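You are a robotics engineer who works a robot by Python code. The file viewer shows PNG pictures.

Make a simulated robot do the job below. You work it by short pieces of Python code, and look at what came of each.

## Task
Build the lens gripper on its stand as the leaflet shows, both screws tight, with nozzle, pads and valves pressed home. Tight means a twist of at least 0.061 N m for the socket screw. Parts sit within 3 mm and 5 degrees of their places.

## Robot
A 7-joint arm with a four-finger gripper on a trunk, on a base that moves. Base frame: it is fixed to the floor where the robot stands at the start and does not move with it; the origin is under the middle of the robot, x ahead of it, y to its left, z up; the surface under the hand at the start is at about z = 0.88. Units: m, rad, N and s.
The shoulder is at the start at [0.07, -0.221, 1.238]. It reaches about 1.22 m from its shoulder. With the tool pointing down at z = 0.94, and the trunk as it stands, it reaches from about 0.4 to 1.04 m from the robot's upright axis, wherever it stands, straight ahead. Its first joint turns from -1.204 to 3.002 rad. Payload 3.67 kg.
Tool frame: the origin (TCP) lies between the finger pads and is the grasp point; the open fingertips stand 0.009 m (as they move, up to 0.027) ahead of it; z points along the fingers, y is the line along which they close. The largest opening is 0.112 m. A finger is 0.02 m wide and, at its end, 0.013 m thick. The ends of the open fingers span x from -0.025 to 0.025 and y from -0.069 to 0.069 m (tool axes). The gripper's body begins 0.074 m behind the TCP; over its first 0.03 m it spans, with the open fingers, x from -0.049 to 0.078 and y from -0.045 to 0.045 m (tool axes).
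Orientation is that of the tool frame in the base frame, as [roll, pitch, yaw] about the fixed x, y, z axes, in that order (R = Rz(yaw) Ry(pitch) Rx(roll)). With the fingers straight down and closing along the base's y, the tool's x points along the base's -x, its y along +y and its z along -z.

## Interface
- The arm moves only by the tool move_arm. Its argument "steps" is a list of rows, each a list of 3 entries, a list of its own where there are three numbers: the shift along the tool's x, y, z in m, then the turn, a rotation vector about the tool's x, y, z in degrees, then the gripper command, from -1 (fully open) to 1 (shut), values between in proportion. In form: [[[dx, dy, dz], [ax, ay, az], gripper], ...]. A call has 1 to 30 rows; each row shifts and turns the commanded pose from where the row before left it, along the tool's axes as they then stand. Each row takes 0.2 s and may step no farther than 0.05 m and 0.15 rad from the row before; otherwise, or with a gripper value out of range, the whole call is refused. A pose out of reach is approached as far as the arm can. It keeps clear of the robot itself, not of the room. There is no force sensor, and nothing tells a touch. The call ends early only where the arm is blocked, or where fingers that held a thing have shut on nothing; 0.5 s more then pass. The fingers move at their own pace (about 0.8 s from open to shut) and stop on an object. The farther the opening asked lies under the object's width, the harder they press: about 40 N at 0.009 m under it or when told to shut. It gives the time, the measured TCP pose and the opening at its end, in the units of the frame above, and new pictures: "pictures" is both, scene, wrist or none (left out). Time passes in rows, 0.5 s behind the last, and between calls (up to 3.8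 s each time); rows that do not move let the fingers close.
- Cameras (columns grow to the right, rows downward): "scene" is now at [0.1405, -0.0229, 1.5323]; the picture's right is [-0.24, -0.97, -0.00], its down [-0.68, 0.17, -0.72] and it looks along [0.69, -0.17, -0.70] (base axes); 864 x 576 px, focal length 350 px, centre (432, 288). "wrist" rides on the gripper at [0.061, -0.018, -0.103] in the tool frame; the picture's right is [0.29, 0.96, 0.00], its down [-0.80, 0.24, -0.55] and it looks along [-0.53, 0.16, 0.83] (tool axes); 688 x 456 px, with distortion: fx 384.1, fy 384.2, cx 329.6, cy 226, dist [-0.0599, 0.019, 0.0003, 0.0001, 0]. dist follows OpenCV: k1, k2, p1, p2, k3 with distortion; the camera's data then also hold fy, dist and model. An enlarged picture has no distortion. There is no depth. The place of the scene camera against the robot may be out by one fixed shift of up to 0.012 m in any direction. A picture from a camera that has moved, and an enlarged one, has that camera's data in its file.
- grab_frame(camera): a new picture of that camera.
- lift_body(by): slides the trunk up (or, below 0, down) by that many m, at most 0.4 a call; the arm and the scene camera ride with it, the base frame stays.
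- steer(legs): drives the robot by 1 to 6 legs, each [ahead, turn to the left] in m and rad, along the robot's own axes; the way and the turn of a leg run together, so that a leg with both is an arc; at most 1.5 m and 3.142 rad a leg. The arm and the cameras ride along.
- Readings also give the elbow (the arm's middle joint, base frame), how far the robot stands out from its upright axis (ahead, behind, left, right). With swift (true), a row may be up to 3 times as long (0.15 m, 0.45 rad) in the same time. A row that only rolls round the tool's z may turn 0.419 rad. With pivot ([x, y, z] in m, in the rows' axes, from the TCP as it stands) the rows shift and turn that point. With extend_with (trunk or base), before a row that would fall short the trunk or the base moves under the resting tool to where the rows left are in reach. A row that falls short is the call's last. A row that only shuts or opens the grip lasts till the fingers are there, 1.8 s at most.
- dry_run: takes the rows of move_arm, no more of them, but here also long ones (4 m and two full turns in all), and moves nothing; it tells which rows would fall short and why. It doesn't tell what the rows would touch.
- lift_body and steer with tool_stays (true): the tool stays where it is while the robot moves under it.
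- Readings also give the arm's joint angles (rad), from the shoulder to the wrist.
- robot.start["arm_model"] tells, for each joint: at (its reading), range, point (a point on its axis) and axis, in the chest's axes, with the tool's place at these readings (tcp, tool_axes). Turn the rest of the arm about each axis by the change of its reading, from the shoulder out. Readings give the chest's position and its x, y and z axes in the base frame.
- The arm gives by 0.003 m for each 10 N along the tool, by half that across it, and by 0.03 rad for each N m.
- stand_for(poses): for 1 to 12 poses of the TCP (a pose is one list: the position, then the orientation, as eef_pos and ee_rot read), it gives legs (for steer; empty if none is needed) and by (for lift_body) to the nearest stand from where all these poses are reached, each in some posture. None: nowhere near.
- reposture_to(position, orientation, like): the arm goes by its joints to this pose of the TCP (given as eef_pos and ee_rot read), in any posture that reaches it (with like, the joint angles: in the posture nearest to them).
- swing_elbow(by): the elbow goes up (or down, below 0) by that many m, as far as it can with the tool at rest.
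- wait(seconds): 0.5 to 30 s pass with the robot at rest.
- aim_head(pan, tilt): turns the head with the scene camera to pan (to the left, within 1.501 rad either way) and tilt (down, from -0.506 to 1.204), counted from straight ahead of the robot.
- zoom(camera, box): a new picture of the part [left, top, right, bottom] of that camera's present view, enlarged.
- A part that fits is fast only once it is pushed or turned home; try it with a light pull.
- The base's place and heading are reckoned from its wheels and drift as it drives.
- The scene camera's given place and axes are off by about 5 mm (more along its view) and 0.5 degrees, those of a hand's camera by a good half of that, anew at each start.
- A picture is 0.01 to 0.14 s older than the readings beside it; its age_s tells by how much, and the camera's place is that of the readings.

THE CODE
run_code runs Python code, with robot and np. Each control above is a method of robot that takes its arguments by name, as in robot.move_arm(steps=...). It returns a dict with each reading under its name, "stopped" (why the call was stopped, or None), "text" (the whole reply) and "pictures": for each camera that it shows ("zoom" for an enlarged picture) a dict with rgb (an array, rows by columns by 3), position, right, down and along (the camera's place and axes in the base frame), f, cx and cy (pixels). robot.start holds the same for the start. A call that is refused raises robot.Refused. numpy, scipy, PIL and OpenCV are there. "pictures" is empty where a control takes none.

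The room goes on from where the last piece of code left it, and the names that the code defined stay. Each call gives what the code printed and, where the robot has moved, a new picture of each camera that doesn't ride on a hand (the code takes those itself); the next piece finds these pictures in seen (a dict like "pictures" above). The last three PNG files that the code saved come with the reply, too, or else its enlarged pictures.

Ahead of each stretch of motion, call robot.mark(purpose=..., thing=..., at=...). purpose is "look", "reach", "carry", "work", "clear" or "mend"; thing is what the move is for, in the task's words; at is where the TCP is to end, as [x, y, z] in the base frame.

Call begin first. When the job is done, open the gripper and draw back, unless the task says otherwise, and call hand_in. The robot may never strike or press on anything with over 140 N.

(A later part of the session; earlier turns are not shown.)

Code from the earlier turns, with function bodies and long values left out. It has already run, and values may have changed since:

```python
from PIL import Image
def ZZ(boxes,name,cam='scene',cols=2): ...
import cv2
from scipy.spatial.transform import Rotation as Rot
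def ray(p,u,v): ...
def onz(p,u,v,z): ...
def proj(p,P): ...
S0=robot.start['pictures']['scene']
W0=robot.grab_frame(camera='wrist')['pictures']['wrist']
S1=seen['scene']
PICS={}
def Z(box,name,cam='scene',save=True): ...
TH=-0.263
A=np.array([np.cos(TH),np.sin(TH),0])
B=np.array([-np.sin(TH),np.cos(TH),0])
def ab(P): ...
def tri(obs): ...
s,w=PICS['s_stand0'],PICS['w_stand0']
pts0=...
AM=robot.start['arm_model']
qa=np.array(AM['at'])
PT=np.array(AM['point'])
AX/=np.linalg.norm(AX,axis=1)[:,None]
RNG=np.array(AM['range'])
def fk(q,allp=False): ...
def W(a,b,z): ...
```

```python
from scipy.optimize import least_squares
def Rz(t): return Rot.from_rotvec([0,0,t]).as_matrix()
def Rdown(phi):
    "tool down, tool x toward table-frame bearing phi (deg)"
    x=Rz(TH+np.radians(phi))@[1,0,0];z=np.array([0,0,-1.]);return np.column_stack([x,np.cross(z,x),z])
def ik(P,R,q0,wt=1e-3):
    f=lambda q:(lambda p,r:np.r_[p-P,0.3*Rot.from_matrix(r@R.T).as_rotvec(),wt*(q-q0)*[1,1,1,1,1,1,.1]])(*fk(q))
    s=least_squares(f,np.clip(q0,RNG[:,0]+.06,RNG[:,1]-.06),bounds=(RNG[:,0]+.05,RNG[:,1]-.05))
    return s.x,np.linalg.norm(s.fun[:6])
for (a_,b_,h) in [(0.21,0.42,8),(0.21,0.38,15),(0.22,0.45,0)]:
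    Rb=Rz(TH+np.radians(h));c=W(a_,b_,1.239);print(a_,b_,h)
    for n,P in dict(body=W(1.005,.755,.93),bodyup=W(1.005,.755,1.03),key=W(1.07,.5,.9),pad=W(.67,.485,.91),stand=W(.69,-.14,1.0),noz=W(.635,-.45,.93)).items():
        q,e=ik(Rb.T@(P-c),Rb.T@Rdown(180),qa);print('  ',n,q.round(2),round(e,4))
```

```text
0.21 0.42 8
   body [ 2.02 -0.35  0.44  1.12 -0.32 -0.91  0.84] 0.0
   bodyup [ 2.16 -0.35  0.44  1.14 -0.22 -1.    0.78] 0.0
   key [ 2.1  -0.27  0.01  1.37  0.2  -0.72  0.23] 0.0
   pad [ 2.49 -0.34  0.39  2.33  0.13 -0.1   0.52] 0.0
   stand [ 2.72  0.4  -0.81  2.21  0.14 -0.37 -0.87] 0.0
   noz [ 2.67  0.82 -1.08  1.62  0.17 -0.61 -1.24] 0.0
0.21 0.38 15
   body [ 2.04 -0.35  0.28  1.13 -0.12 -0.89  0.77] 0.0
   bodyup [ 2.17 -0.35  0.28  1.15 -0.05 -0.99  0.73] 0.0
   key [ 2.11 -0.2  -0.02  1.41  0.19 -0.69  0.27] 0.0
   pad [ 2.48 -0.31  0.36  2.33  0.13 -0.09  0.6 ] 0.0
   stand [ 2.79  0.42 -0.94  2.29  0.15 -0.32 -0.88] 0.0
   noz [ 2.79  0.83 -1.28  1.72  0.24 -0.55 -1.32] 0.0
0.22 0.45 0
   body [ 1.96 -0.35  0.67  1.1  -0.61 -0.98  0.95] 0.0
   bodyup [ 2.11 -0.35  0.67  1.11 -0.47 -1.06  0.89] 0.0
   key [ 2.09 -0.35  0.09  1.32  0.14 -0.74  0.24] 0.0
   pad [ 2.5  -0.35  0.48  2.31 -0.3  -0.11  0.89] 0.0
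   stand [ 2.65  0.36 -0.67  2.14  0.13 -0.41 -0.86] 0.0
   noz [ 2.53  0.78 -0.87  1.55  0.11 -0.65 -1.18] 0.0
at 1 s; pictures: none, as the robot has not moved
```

```python
tgt=W(0.21,0.40,0);h1=np.arctan2(tgt[1],tgt[0]);h2=TH+np.radians(10)
robot.mark(purpose='reach',thing='gripper body',at=list(tgt+Rz(h2)@np.array([0.6,-0.4215,1.182])))
r=robot.steer(legs=[[0,float(h1)],[float(np.linalg.norm(tgt)),0],[0,float(h2-h1)]])
print(r['text'])
```

```text
clock: 8.7
eef_pos: [0.8741, -0.1495, 1.1826]
ee_rot: [3.14, 0.001, 3.051]
opening: 0.1118
joint angles: [2.81, 0.056, -0.386, 2.028, 0.106, -0.787, -0.457]
elbow: [0.5573, 0.0373, 1.7176]
trunk travel left (down, up): [-0.686, 0.154]
robot x, y, heading: [0.3139, 0.3263, -0.085]
stands out: [0.67, 0.28, 0.3, 0.5]
chest position: [0.3128, 0.3234, 1.2371]
chest axes: [[0.996, -0.089, -0.0004], [0.089, 0.996, 0.0001], [0.0004, -0.0001, 1.0]]
head pan, tilt: [0.351, 0.723]
at 9 s; pictures: scene
```

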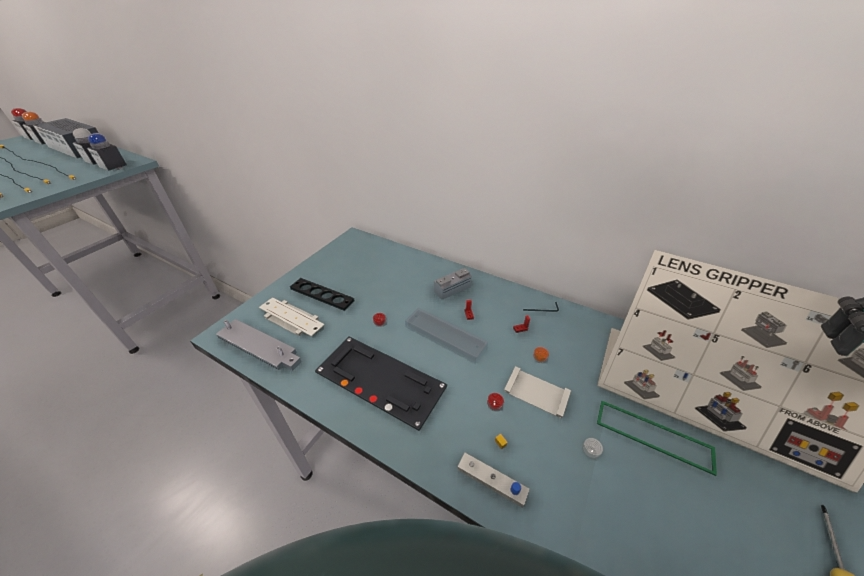

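```python
RD=r
S2=seen['scene']
def ZC(c,wd,name,cam='scene',save=False):
    W_,H_=(864,576) if cam=='scene' else (688,456)
    h=wd*H_/W_;l=min(max(c[0]-wd/2,0),W_-wd);t=min(max(c[1]-h/2,0),H_-h)
    return Z([l,t,l+wd,t+h],name,cam,save)
def sheet(names,out,cols=2):
    ims=[PICS[n]['rgb'] if isinstance(n,str) else n for n in names]
    H=max(i.shape[0] for i in ims);Wd=max(i.shape[1] for i in ims)
    ims=[np.pad(i,((0,H-i.shape[0]),(0,Wd-i.shape[1]),(0,0))) for i in ims]
    while len(ims)%cols: ims.append(np.zeros_like(ims[0]))
    Image.fromarray(np.vstack([np.hstack(ims[i:i+cols]) for i in range(0,len(ims),cols)])).save(out+'.png')
ZC((453,283),60,'s2_body');ZC((470,310),45,'s2_f1');ZC((536,316),66,'s2_f2key');ZC((502,441),45,'s2_pad')
sheet(['s2_body','s2_f1','s2_f2key','s2_pad'],'a')
W1=robot.grab_frame(camera='wrist')['pictures']['wrist'];Image.fromarray(W1['rgb']).save('w.png')
robot.mark(purpose='look',thing='pads',at=RD['eef_pos'])
r=robot.aim_head(pan=-0.55,tilt=0.80)
```

```text
at 10 s; pictures: scene, a.png, w.png
```

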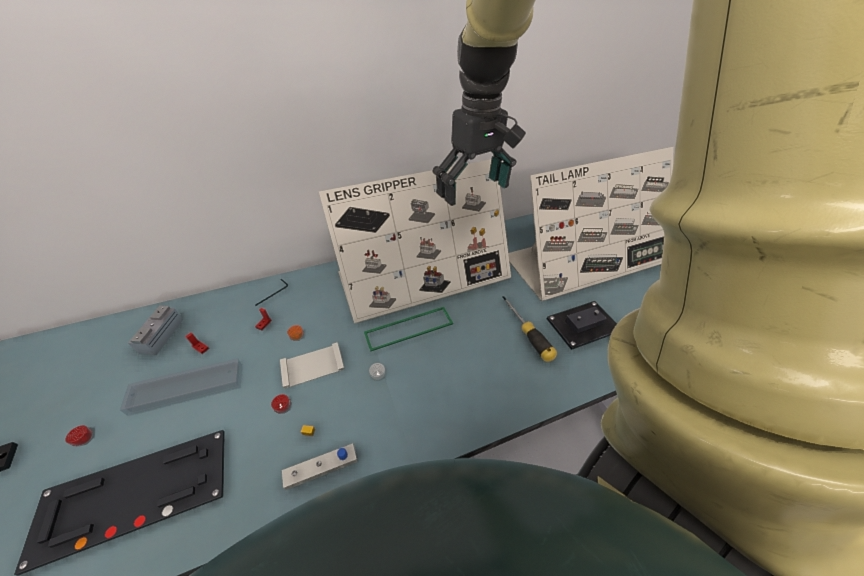

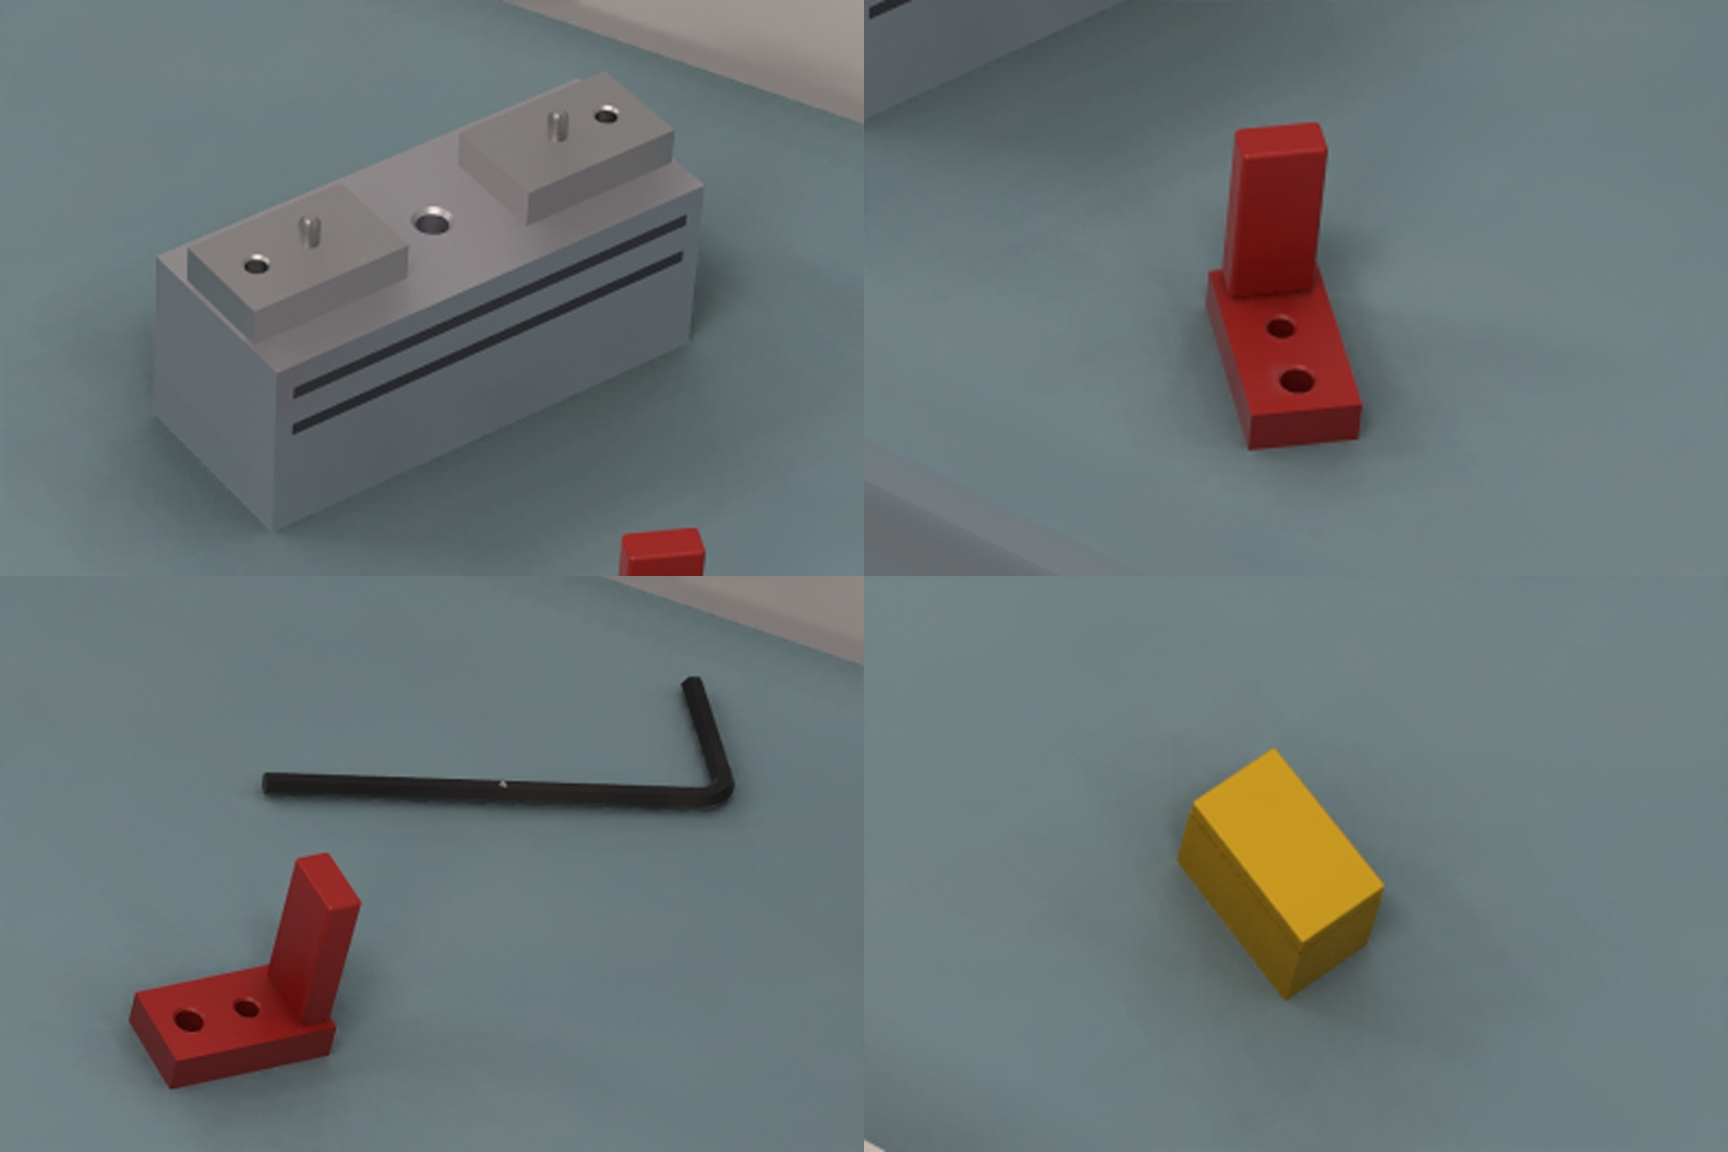

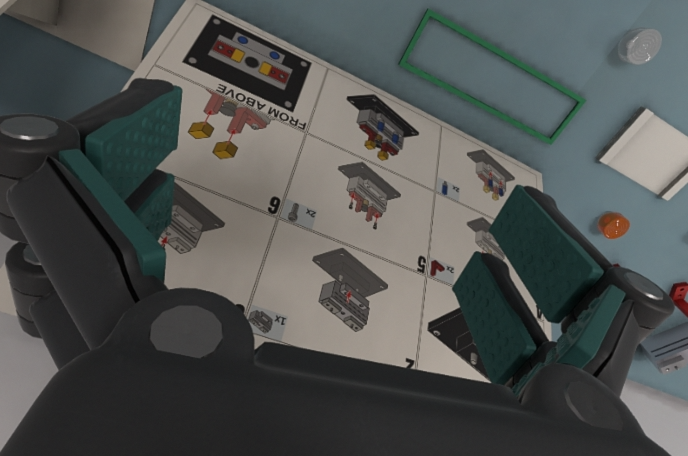

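```python
S3=seen['scene']
ZC((520,250),120,'s3_gap');ZC((156,330),90,'s3_body');ZC((582,325),78,'s3_stand');ZC((240,318),135,'s3_parts')
sheet(['s3_gap','s3_body','s3_stand','s3_parts'],'a')
p=PICS['s2_body']
ZT=0.885
for n,(u,v) in dict(b1=(155,413),b2=(273,531),b3=(691,340)).items(): print(n,ab(onz(p,u,v,ZT)))
def hgt(p,P,u,v):
    o,d=ray(p,u,v);t=((P-o)[:2]@d[:2])/(d[:2]@d[:2]);return (o+t*d)[2]
print(hgt(p,onz(p,273,531,ZT),277,373)-ZT)
```

```text
b1 [0.9796 0.8084 0.885 ]
b2 [0.962  0.7727 0.885 ]
b3 [1.0509 0.7279 0.885 ]
0.039751188711970364
at 10 s; pictures: a.png
```

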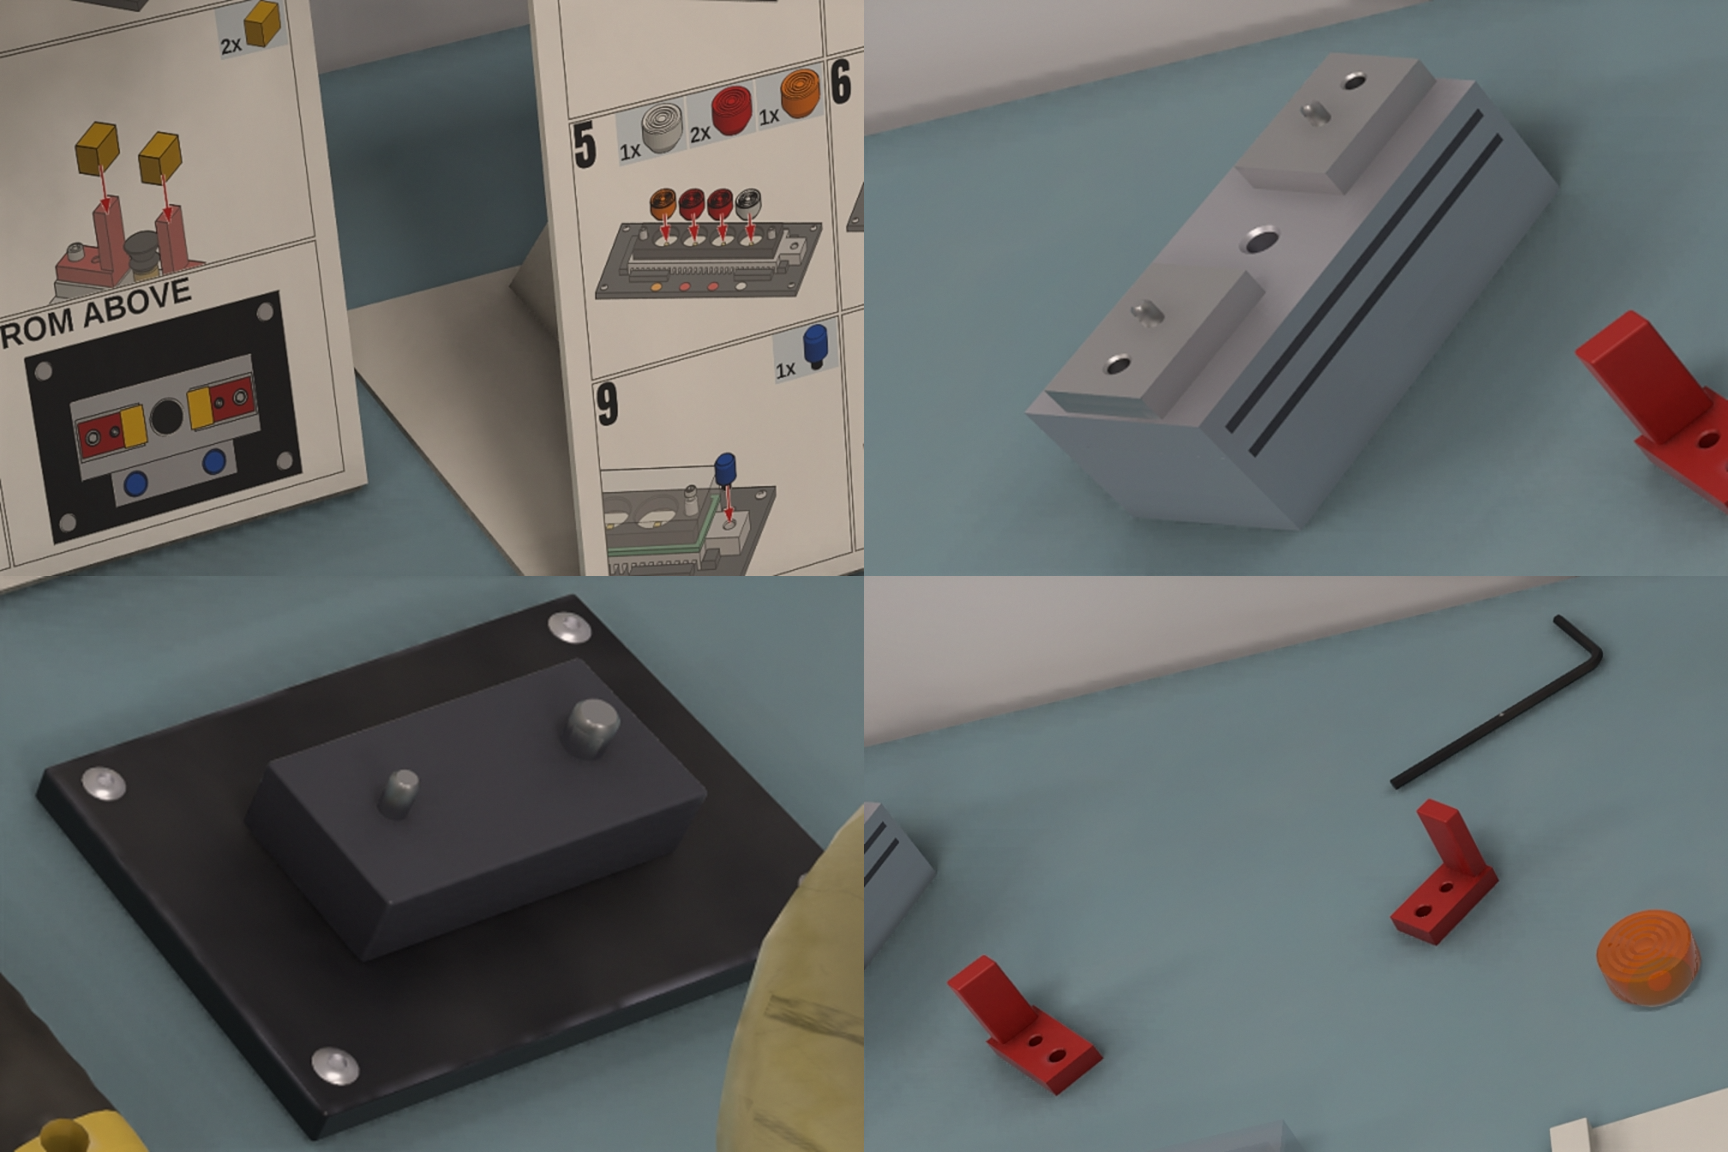

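```python
from scipy.spatial.transform import Slerp
def Rm(r): return Rot.from_euler('xyz',r['ee_rot']).as_matrix()
CMD=dict(p=np.array(RD['eef_pos']),R=Rm(RD),o=0.112)
def g_of(o): return float(np.clip(1-2*o/0.112,-1,1))
LOG=[]
def send(poses,dry=False,swift=False,quiet=False):
    "poses: list of (p,R,opening), one per row"
    global RD
    for k in range(0,len(poses),30):
        p0,R0=CMD['p'],CMD['R'];rows=[]
        for p,R,o in poses[k:k+30]:
            rows.append([[float(x) for x in R0.T@(p-p0)],[float(x) for x in np.degrees(Rot.from_matrix(R0.T@R).as_rotvec())],g_of(o)]);p0,R0=p,R
        if dry: print(robot.dry_run(steps=rows)['text']);return
        r=robot.move_arm(steps=rows,**({'swift':True} if swift else {}));RD=r
        CMD.update(p=np.array(p0),R=R0,o=o)
        LOG.append((dict(CMD),{k:v for k,v in r.items() if k not in('pictures','text')}))
        if r['stopped']: print('STOPPED',r['text']);return r
    if not quiet: status()
    return r
def status():
    r=RD
    print('t',r['clock'],'ab',ab(np.array(r['eef_pos'])),'err mm',(ab(np.array(r['eef_pos'])-CMD['p'])*1000).round(1),'deg',np.degrees(ab(Rot.from_matrix(Rm(r)@CMD['R'].T).as_rotvec())).round(2),'open',r['opening'],'\n  q',r['joint angles'],'chest z',r['chest position'][2])
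def path(pts,R=None,o=None,v=0.045,w=0.14,blend=0.06,rs=(0,1),os_=(0,1),ease=True,start=None):
    "polyline with rounded corners from the commanded pose; the turn runs over the part rs of the way"
    st=start or CMD
    P=[st['p']]+[np.array(x,float) for x in pts];R0=st['R'];R=R0 if R is None else R;o0=st['o'];o=o0 if o is None else o
    D=[P[0]]
    for i in range(1,len(P)-1):
        l1=np.linalg.norm(P[i]-P[i-1]);l2=np.linalg.norm(P[i+1]-P[i])
        s=P[i]+(P[i-1]-P[i])/l1*min(blend,l1/2);e=P[i]+(P[i+1]-P[i])/l2*min(blend,l2/2)
        D+=list(np.linspace(D[-1],s,60)[1:])+[(1-t)**2*s+2*t*(1-t)*P[i]+t*t*e for t in np.linspace(0,1,30)[1:]]
    D+=list(np.linspace(D[-1],P[-1],120)[1:]);D=np.array(D)
    ds=np.linalg.norm(np.diff(D,axis=0),axis=1)+1e-9;S=np.r_[0,np.cumsum(ds)];L=S[-1]
    rv=Rot.from_matrix(R0.T@R).as_rotvec() if np.shape(R)==(3,3) else np.array(R);ang=np.linalg.norm(rv)
    fr=np.clip((S/L-rs[0])/(rs[1]-rs[0]),0,1);fo=np.clip((S/L-os_[0])/(os_[1]-os_[0]),0,1)
    Sm=(S[1:]+S[:-1])/2
    vv=np.minimum(v,np.sqrt(0.03*(np.minimum(Sm,L-Sm)+0.003))) if ease else v
    T=np.r_[0,np.cumsum(np.maximum(ds/vv,np.diff(fr)*ang/w))];n=max(1,int(np.ceil(T[-1])))
    out=[]
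    for t in np.linspace(0,T[-1],n+1)[1:]:
        out.append((np.array([np.interp(t,T,D[:,j]) for j in range(3)]),R0@Rot.from_rotvec(rv*np.interp(t,T,fr)).as_matrix(),o0+(o-o0)*np.interp(t,T,fo)))
    return out
def last(ps): return dict(p=ps[-1][0],R=ps[-1][1],o=ps[-1][2])
def G(name,cam='wrist',save=True):
    p=robot.grab_frame(camera=cam)['pictures'][cam];p['cam']=cam;tag(p);PICS[name]=p
    if save: Image.fromarray(p['rgb']).save(name+'.png')
    return p
def tag(p): p['rd']={k:v for k,v in RD.items() if k not in('pictures','text')};p['cmd']=dict(CMD)
def Z(box,name,cam='scene',save=True):
    p=robot.zoom(camera=cam,box=[int(round(b)) for b in box])['pictures']['zoom'];p['cam']=cam;tag(p);PICS[name]=p
    if save: Image.fromarray(p['rgb']).save(name+'.png')
    return p
ps=path([W(0.88,0.47,1.13),W(1.015,0.768,1.01)],Rdown(153.3),0.075,blend=0.2)
print(len(ps));send(ps,dry=True)
robot.mark(purpose='reach',thing='gripper body',at=list(W(1.015,0.768,0.935)))
send(ps);G('w1')
```

```text
19
every row is in reach
t 15.3 ab [1.0124 0.7667 1.0088] err mm [-2.6 -1.3 -1.2] deg [-0.06 -0.16  0.02] open 0.076 
  q [2.065, -0.295, 0.557, 1.07, -0.419, -1.044, 1.382] chest z 1.2366
at 15 s; pictures: scene, w1.png
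```

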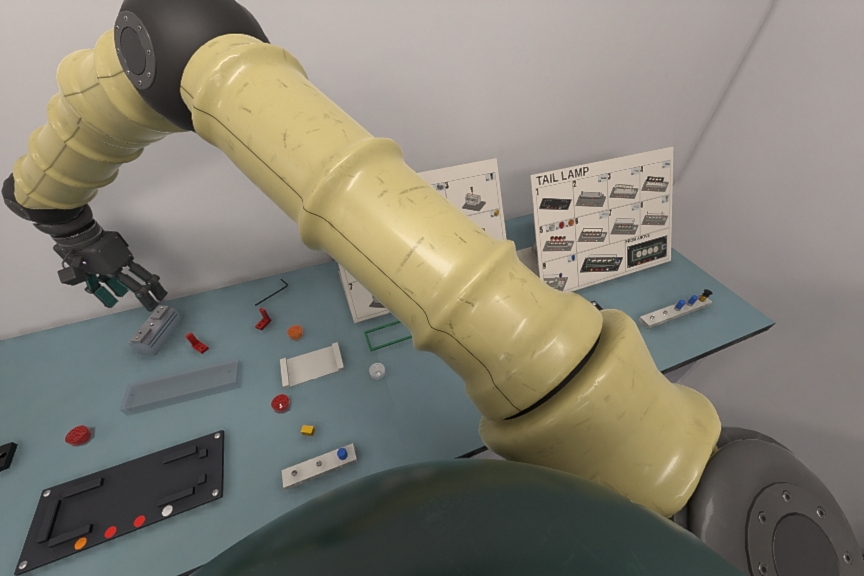

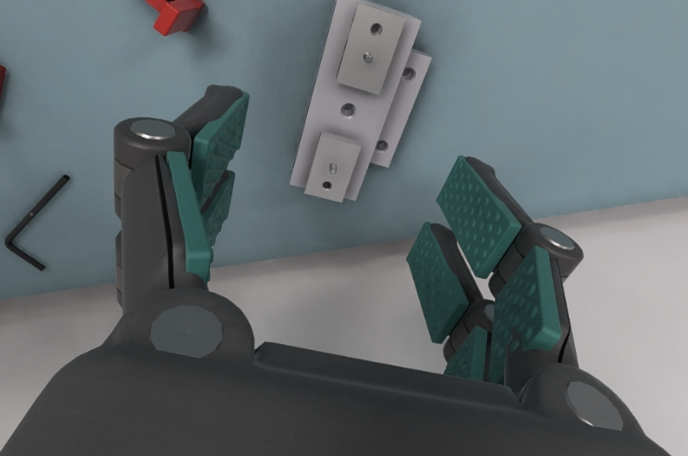

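```python
ZC((360,105),315,'w1_body','wrist');ZC((115,282),120,'s4_hand');ZC((678,308),90,'s4_rack');ZC((470,260),300,'w1_fing','wrist');ZC((40,222),160,'w1_key','wrist');ZC((690,270),120,'s4_right')
sheet(['w1_body','w1_fing','w1_key'],'a');sheet(['s4_hand','s4_rack','s4_right'],'b')
for p,rd in[(W0,robot.start),(PICS['w1'],RD)]:
    R=Rm(rd);print(R.T@(p['position']-rd['eef_pos']),R.T@p['right'],R.T@p['down'],R.T@p['along'])
print(S3['position'],seen['scene']['position'],S3['along'],seen['scene']['along'])
print(RD['text'])
P,R=fk(np.array(RD['joint angles']));print(np.array(RD['chest axes']).T@P+RD['chest position'])
```

```text
[ 0.0594 -0.0183 -0.104 ] [0.2871 0.9579 0.002 ] [-0.7966  0.2399 -0.5548] [-0.532   0.1577  0.8319]
[ 0.06   -0.0184 -0.1054] [ 0.2875  0.9578 -0.0004] [-0.7971  0.2391 -0.5545] [-0.5309  0.1598  0.8322]
[0.4363 0.2641 1.53  ] [0.4365 0.2646 1.5295] [ 0.5608 -0.4145 -0.7167] [ 0.5606 -0.4148 -0.7167]
clock: 15.3
eef_pos: [1.1769, 0.4771, 1.0088]
ee_rot: [-3.142, 0.003, 2.413]
opening: 0.076
joint angles: [2.065, -0.295, 0.557, 1.07, -0.419, -1.044, 1.382]
elbow: [0.8257, 0.2244, 1.4438]
joints allow a turn about the tool's z of: [0.524, -4.712]
trunk travel left (down, up): [-0.686, 0.154]
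robot x, y, heading: [0.314, 0.3262, -0.084]
stands out: [0.915, 0.28, 0.3, 0.305]
chest position: [0.3127, 0.3235, 1.2366]
chest axes: [[0.9961, -0.0879, -0.0002], [0.0879, 0.9961, 0.0], [0.0002, 0.0, 1.0]]
head pan, tilt: [-0.548, 0.799]
[1.177  0.4767 1.0092]
at 15 s; pictures: a.png, b.png
```

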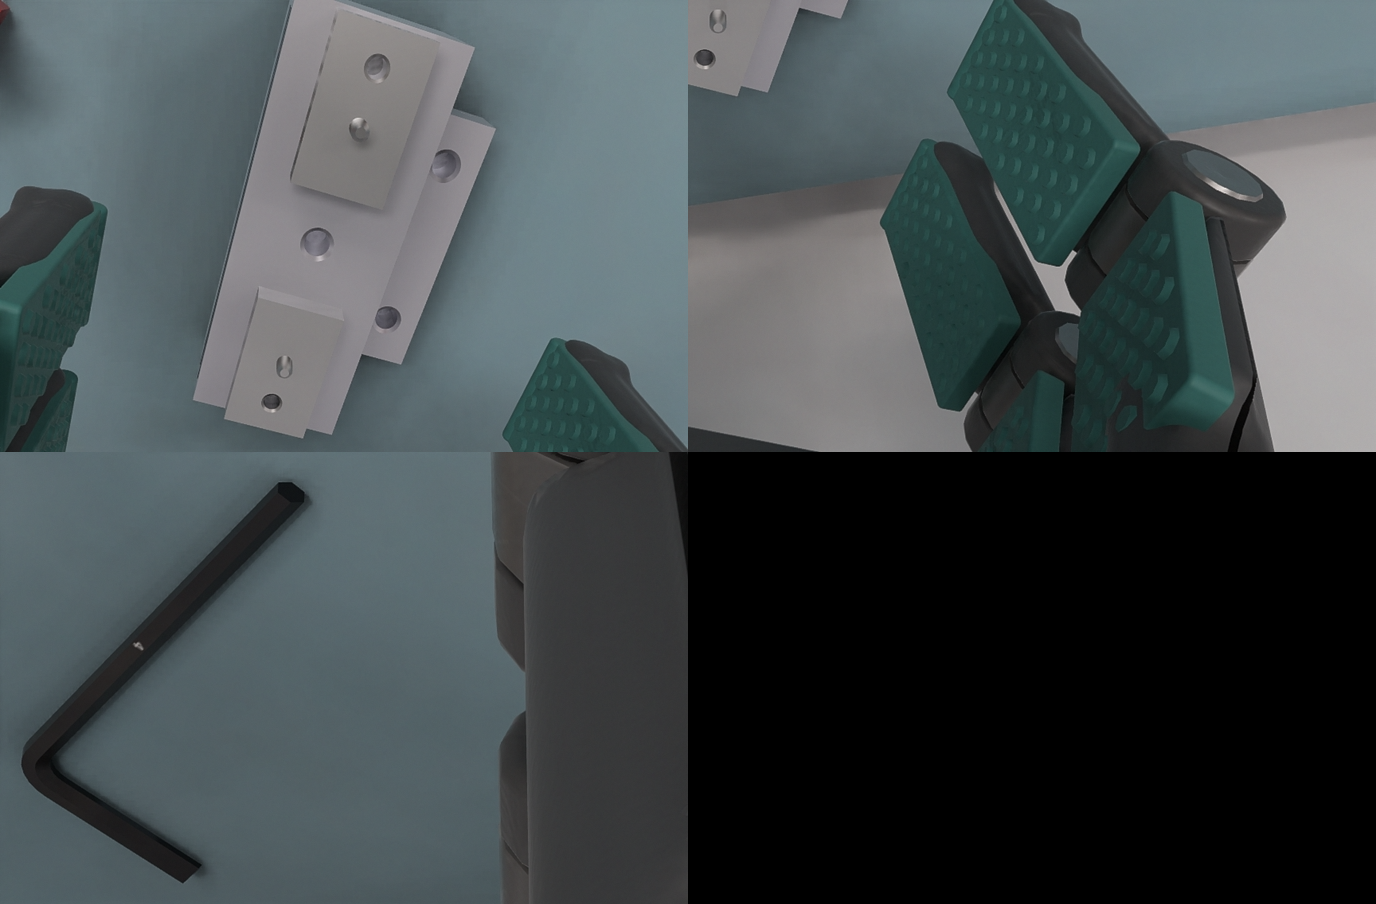

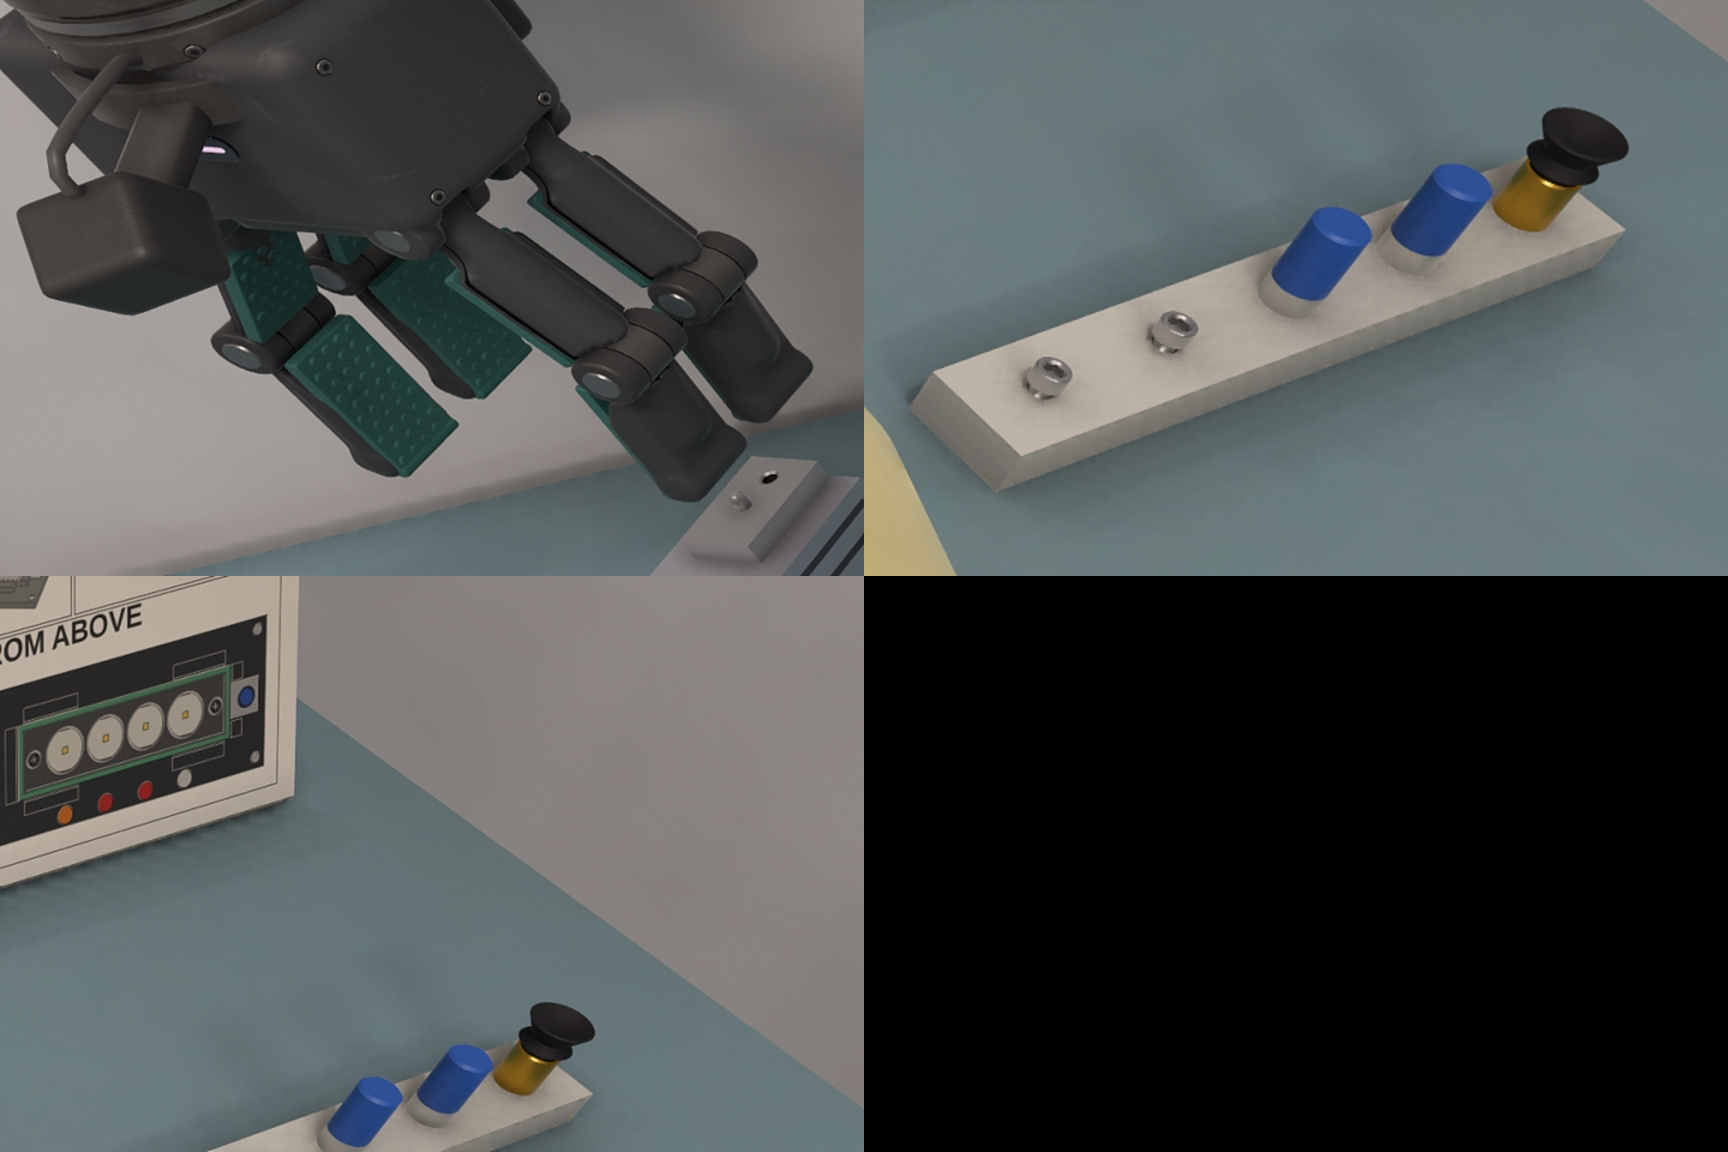

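```python
rt=np.array([0.2873,0.9578,0]);al=np.array([-0.5313,0.1594,0.8321]);al/=np.linalg.norm(al);rt-=al*(rt@al);rt/=np.linalg.norm(rt)
RC0=np.column_stack([rt,np.cross(al,rt),al]);CT0=np.array([0.0607,-0.0182,-0.1035])
CAL=dict(C=CT0.copy(),R=RC0.copy())
def tcam(p,C=None,R=None):
    "wrist picture with its camera in the tool frame"
    if isinstance(p,str): p=PICS[p]
    C=CAL['C'] if C is None else C;R=CAL['R'] if R is None else R
    q=dict(p);q.update(position=C,right=R[:,0],down=R[:,1],along=R[:,2]);return q
s,w=PICS['s2_body'],PICS['w1_body']
pb=dict(nearM=((157,256),(474,47)),farM=((580,79),(332,435)),farO=((703,183),(193,400)),hole=((432,220),(317,243)),h1=((257,264),(377,67)),h2=((606,114),(271,403)),p1=((310,219),(360,128)),p2=((558,114),(283,371)),
 s1=((188,249),(438,43)),s2=((255,312),(335,11)),s3=((408,246),(292,181)),s4=((340,185),(385,207)),s5=((460,133),(343,323)),s6=((528,193),(257,302)),s7=((674,129),(224,418)),s8=((605,72),(304,438)))
for n,(a_,b_) in pb.items():
    X,e=tri([(s,*a_),(w,*b_)]);print(n,ab(X),round(e*1000,1))
ZC((222,140),170,'w1_fl','wrist');ZC((450,205),170,'w1_fr','wrist');sheet(['w1_fl','w1_fr'],'a')
```

```text
nearM [0.9753 0.81   0.9281] 3.8
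farM [1.069  0.7689 0.9187] 5.5
farO [1.0513 0.7334 0.919 ] 5.2
hole [1.012  0.7723 0.924 ] 5.0
h1 [0.9753 0.7894 0.9343] 4.4
h2 [1.0512 0.7549 0.9278] 5.3
p1 [0.9852 0.7842 0.9398] 4.7
p2 [1.0393 0.7599 0.9344] 5.3
s1 [0.9726 0.8019 0.935 ] 3.8
s2 [0.9641 0.783  0.9336] 3.8
s3 [0.9953 0.7689 0.9315] 5.0
s4 [1.0036 0.788  0.933 ] 5.0
s5 [1.0304 0.7759 0.9305] 4.9
s6 [1.0221 0.7567 0.9292] 4.6
s7 [1.0543 0.7417 0.9267] 5.4
s8 [1.0643 0.7616 0.9263] 5.5
at 15 s; pictures: a.png
```

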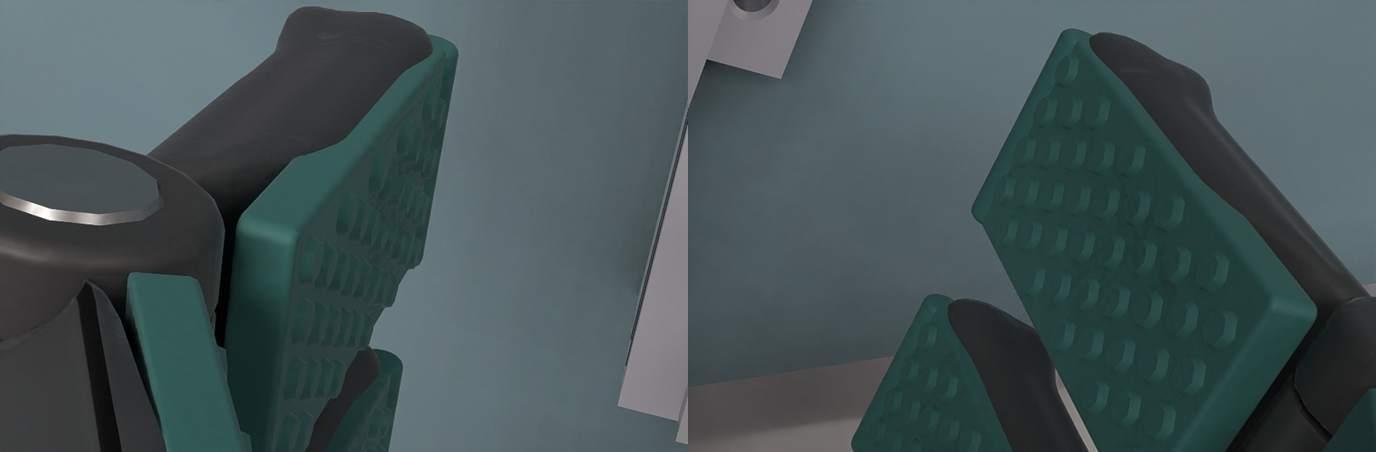

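```python
ob=[('w1_fr',377,27,1,'o',1,0),('w1_fr',282,212,1,'i',1,0),('w1_fr',589,308,1,'o',1,1),('w1_fr',239,293,-1,'i',1,0),('w1_fr',162,445,-1,'o',1,0),('w1_fing',350,264,1,'i',1,1),('w1_fing',253,410,-1,'o',1,1),
('w1_fl',459,42,1,'o',-1,0),('w1_fl',421,266,1,'i',-1,0),('w1_fl',296,233,1,'o',-1,1),('w1_fl',404,353,-1,'i',-1,0)]
def f(x):
    C=np.array([x[0],x[1],CT0[2]]);R=Rot.from_rotvec(x[2:5]).as_matrix()@RC0;res=[]
    for n,u,v,sx,io,sy,h in ob:
        res+=list((proj(tcam(n,C,R),[sx*(x[5] if io=='o' else x[6]),sy*x[7],x[8+h]])-[u,v])/2.5)
    return np.r_[res,x[2:5]/0.004,(x[7]-0.0378)/0.0004]
s=least_squares(f,[.061,-.018,0,0,0,.025,.005,.038,.02,-.02],x_scale=1e-3);print(s.x,s.fun.round(1))
# body PnP in the base frame, upright
def fitpose(p,model,pix,x0,extra=0):
    f=lambda x:(proj(p,(Rz(x[3])@np.array(model(x[4:])).T).T+x[:3])-np.array(pix)).ravel()
    s=least_squares(f,x0,x_scale=1e-3);return s.x,s.fun.round(1)
# body frame: x toward the near end, y toward the far side from the ledge
model=lambda e:[(.05,-.02,0),(-.05,-.02,0),(-.05,.02,0),(0,0,0),(e[0],0,e[1]),(-e[0],0,e[1]),(e[2],-e[4],e[1]),(e[2],e[4],e[1]),(e[3],e[4],e[1]),(e[3],-e[4],e[1]),(-e[3],-e[4],e[1]),(-e[3],e[4],e[1]),(-e[2],e[4],e[1]),(-e[2],-e[4],e[1]),(e[5],-e[6],e[7]),(-e[5],-e[6],e[7]),(e[8],-e[9],e[7]),(-e[8],-e[9],e[7]),(e[10],0,e[11]),(-e[10],0,e[11])]
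pix=[(474,47),(332,435),(193,400),(317,243),(377,67),(271,403),(438,43),(335,11),(292,181),(385,207),(343,323),(257,302),(224,418),(304,438),(495,128),(402,364),(445,165),(388,319),(360,128),(283,371)]
x,e=fitpose(PICS['w1_body'],model,pix,np.r_[W(1.015,.77,.925),TH+np.radians(153),.041,.008,.049,.014,.011,.034,.038,-.024,.022,.029,.029,.014]);print(ab(x[:3]),np.degrees(x[3]-TH),x[4:],e)
```

```text
[ 0.061  -0.0208  0.0078  0.0153  0.0037  0.0243  0.0047  0.0378  0.0241 -0.0219] [ 0.9 -0.4  1.  -0.2 -1.4 -1.7  1.8 -0.4  1.8 -0.7 -2.1  2.6 -2.3  3.6 -2.  -0.9 -2.1 -3.1  3.9  2.7 -1.9 -0.3  1.9  3.8  0.9  0. ]
[1.0117 0.7762 0.9164] 154.45733623897533 [ 0.0412  0.0082  0.0487  0.0147  0.0111  0.0339  0.0381 -0.0237  0.0219  0.0292  0.0296  0.0116] [-0.3 -0.8  0.2 -0.8  0.2  0.2 -0.4  1.5 -0.8  0.3  0.9  1.2  1.1  1.2  1.9 -0.3 -1.7 -1.4 -1.8 -0.3  0.1  0.6 -0.1 -1.3  0.4  0.4 -0.1 -0.3  0.5
 -0.3 -0.2 -0.7  0.2  0.5 -0.5  0.4 -0.4 -0.2  0.9  0.2]
at 15 s; pictures: none, as the robot has not moved
```

```python
def f(x):
    C=np.array([x[0],x[1],CT0[2]]);R=Rot.from_rotvec(x[2:5]).as_matrix()@RC0;res=[]
    for n,u,v,sx,io,sy,h in ob:
        res+=list((proj(tcam(n,C,R),[sx*(x[5]-h*x[11] if io=='o' else x[6]+h*x[11]),sy*(x[7]+h*x[10]),x[8+h]])-[u,v])/2.5)
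    return np.r_[res,x[2:5]/0.004,(x[5]-0.025)/0.0003]
s=least_squares(f,[.061,-.018,0,0,0,.025,.005,.038,.02,-.02,0,0],x_scale=1e-3);print(s.x,s.fun.round(1))
CAL=dict(C=np.array([s.x[0],s.x[1],CT0[2]]),R=Rot.from_rotvec(s.x[2:5]).as_matrix()@RC0)
def toolpose(p):
    "tool pose from the mean of the TCP reading and the camera's reading"
    if isinstance(p,str): p=PICS[p]
    rd=p['rd'];R1=Rm(rd);R2=np.column_stack([p['right'],p['down'],p['along']])@RC0.T
    R=Rot.from_matrix([R1,R2]).mean().as_matrix()
    return (np.array(rd['eef_pos'])+p['position']-R@CT0)/2,R
def wcam(p,cmd=False):
    if isinstance(p,str): p=PICS[p]
    P,R=(p['cmd']['p'],p['cmd']['R']) if cmd else toolpose(p)
    return tcam(p,P+R@CAL['C'],R@CAL['R'])
x,e=fitpose(wcam('w1_body'),model,pix,x);print(ab(x[:3]),np.degrees(x[3]-TH),x[4:],e)
print(ab(toolpose('w1_body')[0]),ab(CMD['p']))
```

```text
[ 0.0638 -0.0224  0.0015  0.0021 -0.0005  0.025   0.0047  0.0381  0.0251 -0.0191  0.0019  0.0004] [ 0.5  0.3 -0.6  1.1  0.5 -1.   0.4 -0.2 -0.5 -0.4 -0.2  0.2 -0.5 -0.5  0.6 -0.2 -0.2 -1.2 -0.3  1.  -0.   0.5  0.4  0.5 -0.1  0. ]
[1.0063 0.7741 0.9152] 154.4658264208171 [ 0.0411  0.0083  0.0487  0.0147  0.0111  0.0339  0.0381 -0.0239  0.022   0.0292  0.0296  0.0117] [-0.3 -0.8  0.2 -0.7  0.2  0.2 -0.4  1.4 -0.8  0.3  0.9  1.2  1.   1.2  1.9 -0.2 -1.7 -1.5 -1.8 -0.3  0.1  0.6 -0.1 -1.4  0.4  0.4 -0.1 -0.2  0.4
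 -0.3 -0.2 -0.7  0.2  0.5 -0.5  0.4 -0.4 -0.2  0.9  0.2]
[1.0126 0.7664 1.0097] [1.015 0.768 1.01 ]
at 15 s; pictures: none, as the robot has not moved
```

```python
def sync(name,kr=0.3):
    P,R=toolpose(name);CMD['p']=P.copy();CMD['R']=Rot.from_rotvec(kr*Rot.from_matrix(R@CMD['R'].T).as_rotvec()).as_matrix()@CMD['R']
sync('w1_body',0.5)
send(path([W(1.0063,0.7741,0.957)],Rdown(154.4),0.066))
G('w2');ZC((350,110),330,'w2_body','wrist',True);print(ab(toolpose('w2')[0]))
ZC((150,320),105,'s5',save=True)
```

```text
t 17.5 ab [1.0075 0.774  0.9574] err mm [ 1.2 -0.1  0.4] deg [-0.29  0.01 -0.05] open 0.0647 
  q [1.983, -0.297, 0.581, 1.052, -0.503, -1.014, 1.412] chest z 1.2368
[1.0076 0.7741 0.9575]
at 17 s; pictures: scene, w2.png, w2_body.png, s5.png
```

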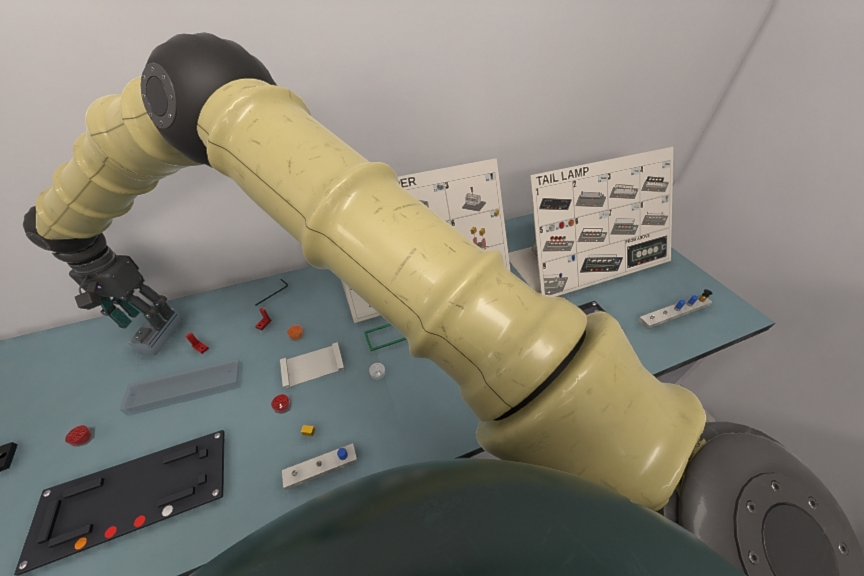

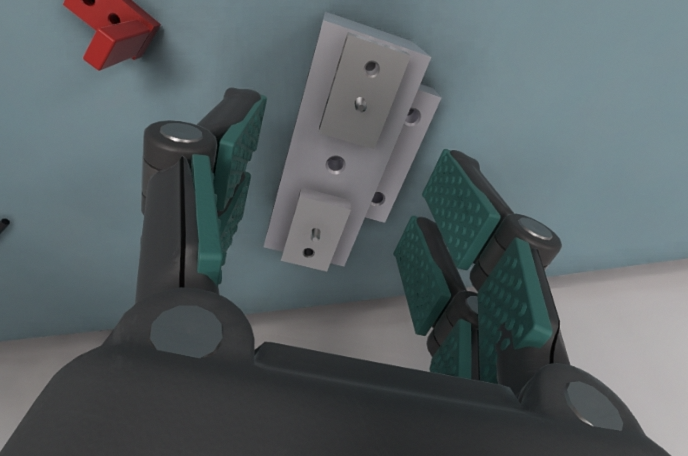

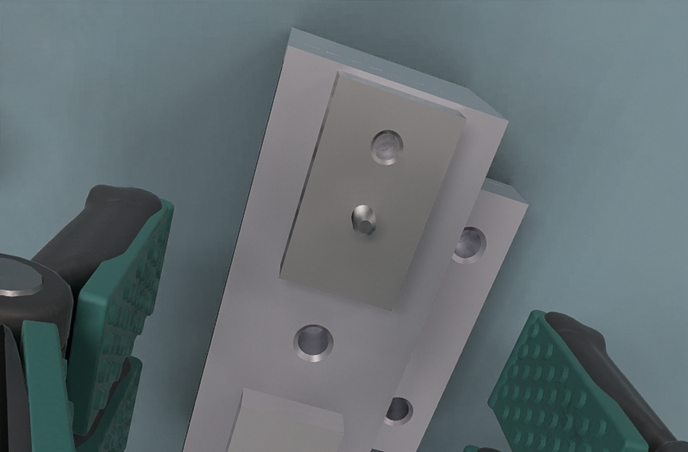

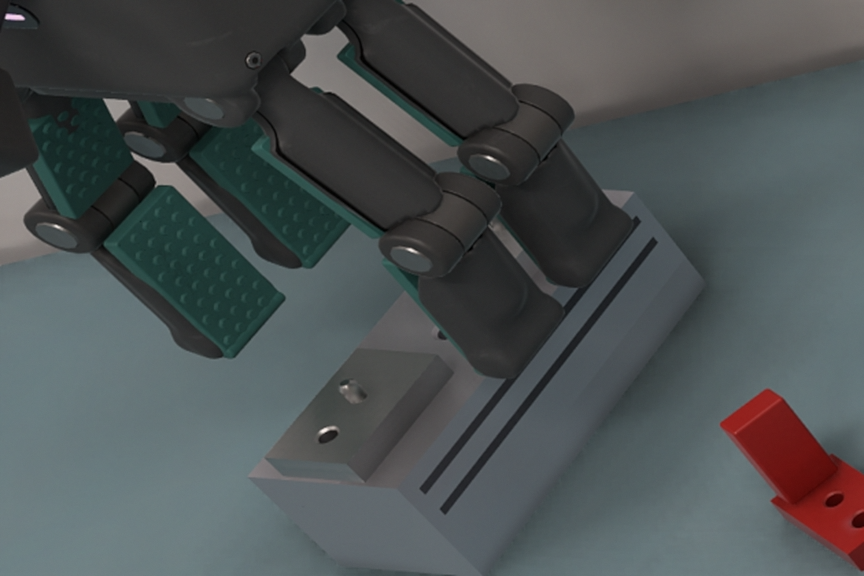

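```python
def seg(P,Q,n=14,lo=0.06,hi=0.94):
    P=np.array(P,float);Q=np.array(Q,float);t=np.linspace(lo,hi,n)[:,None]
    X=P+t*(Q-P);return np.stack([X,X+(Q-P)/np.linalg.norm(Q-P)*1e-4],1)
def circ(c,r,n=24,a0=0,a1=360):
    t=np.radians(np.linspace(a0,a1,n,endpoint=False));X=np.array(c,float)+r*np.c_[np.cos(t),np.sin(t),0*t]
    return np.stack([X,X+1e-4*np.c_[-np.sin(t),np.cos(t),0*t]],1)
def rect(x0,x1,y0,y1,z,n=14):
    c=[(x0,y0,z),(x1,y0,z),(x1,y1,z),(x0,y1,z)];return np.vstack([seg(c[i],c[(i+1)%4],n) for i in range(4)])
from scipy.ndimage import map_coordinates,gaussian_filter
def efit(views,x0,sig,radii=(8,5,3,2,2),thr=1.0):
    "views: list of (picture, edges(x)); edge-based fit with priors sig"
    x0=np.array(x0,float);x=x0.copy();sig=np.array(sig,float)
    ims=[gaussian_filter(p['rgb'].astype(float),(0.9,0.9,0)) for p,_ in views]
    for Rr in radii:
        T=[]
        for (p,E),im in zip(views,ims):
            uv=proj(p,E(x));u=uv[:,0];t=uv[:,1]-u;t/=np.linalg.norm(t,axis=1)[:,None]+1e-12;n=np.c_[-t[:,1],t[:,0]]
            s=np.arange(-Rr-.5,Rr+.51,.25);prof=0
            for k in(-2,0,2):
                pts=u[:,None]+k*t[:,None]+s[None,:,None]*n[:,None]
                prof=prof+np.stack([map_coordinates(im[...,c],[pts[...,1],pts[...,0]],order=1,mode='nearest') for c in range(3)],-1)/3
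            g=np.linalg.norm(prof[:,4:]-prof[:,:-4],axis=2);s=s[2:-2]
            k=np.argmax(g*np.exp(-.5*(s/(1.5*Rr))**2),1);gm=g[np.arange(len(k)),k]
            ok=(gm>thr)&(k>0)&(k<len(s)-1)&(u[:,0]>3)&(u[:,1]>3)&(u[:,0]<im.shape[1]-4)&(u[:,1]<im.shape[0]-4)
            T.append((u+s[k][:,None]*n,n,ok))
        def f(x): return np.concatenate([(((proj(p,E(x)[:,0])-tg)*n).sum(1))[ok] for (p,E),(tg,n,ok) in zip(views,T)])
        for it in range(3):
            w=1/np.sqrt(1+(f(x)/(Rr/3))**2)
            x=least_squares(lambda x:np.r_[f(x)*w,(x-x0)/sig],x,x_scale=sig).x
    r=f(x);return x,(len(r),round(float(np.median(abs(r))),2))
def over(p,E,col=(255,0,0),sc=1):
    im=cv2.resize(p['rgb'],None,fx=sc,fy=sc,interpolation=cv2.INTER_CUBIC) if sc!=1 else p['rgb'].copy()
    E=np.array(E);E=E[:,0] if E.ndim==3 else E
    for u,v in proj(p,E):
        if abs(u)<5000 and abs(v)<5000: cv2.circle(im,(int(round(((u+.5)*sc-.5)*16)),int(round(((v+.5)*sc-.5)*16))),16,col,-1,cv2.LINE_AA,4)
    return im
def place(E,x): return E@Rz(x[3]).T+x[:3]
def place6(E,x): return E@(Rot.from_rotvec([x[4],x[5],0]).as_matrix()@Rz(x[3])).T+x[:3]
def bodyE(e):
    return np.vstack([rect(-.05,.05,-e[0],e[0],0,24),rect(e[1],e[2],-e[3],e[3],e[4]),rect(-e[1],-e[2],-e[3],e[3],e[4]),circ((0,0,0),e[5]),circ((e[6],0,e[4]),e[7]),circ((-e[6],0,e[4]),e[7]),
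      seg((e[8],-e[9],e[10]),(-e[8],-e[9],e[10])),seg((e[8],-e[9],e[10]),(e[8],-.026,e[10])),seg((-e[8],-e[9],e[10]),(-e[8],-.026,e[10])),circ((e[11],-e[12],e[10]),e[5]),circ((-e[11],-e[12],e[10]),e[5])])
e0=[.02,.0147,.0487,.0111,.0082,.0044,.0411,.0031,.0339,.0381,-.0239,.022,.0292]
ZC((340,200),250,'w2_b2','wrist')
res=[]
for ns in(['w1_body'],['w2_body','w2_b2']):
    E=lambda x:place(bodyE(x[4:]),x)
    xx,q=efit([(wcam(n),E) for n in ns],np.r_[x[:4],e0],[.01]*3+[.1]+[.0003]*13,radii=(12,8,5,3,2,2));print(ab(xx[:3]),np.degrees(xx[3]-TH),xx[4:]*1000,q)
    res+=[over(wcam(n),E(xx)) for n in ns]
sheet(res,'a');EB=xx[4:].copy();XB=xx[:4].copy()
print(hgt(wcam('w2_body'),place(np.array([.05,-.02,0]),xx),469,88))
```

```text
[1.0062 0.7741 0.9152] 154.1929293754022 [ 20.0414  14.0071  50.1264  10.9975   8.0425   4.0516  40.9744   2.7236  34.0751  38.033  -23.8916  21.9771  29.1396] (298, 0.11)
[1.0061 0.7734 0.9149] 154.27295380591644 [ 20.1018  13.9907  49.1249  11.0336   8.6188   3.2891  41.0586   2.7523  34.4841  38.2091 -23.9195  22.0689  29.9835] (426, 0.2)
0.8763004054001046
at 17 s; pictures: a.png
```

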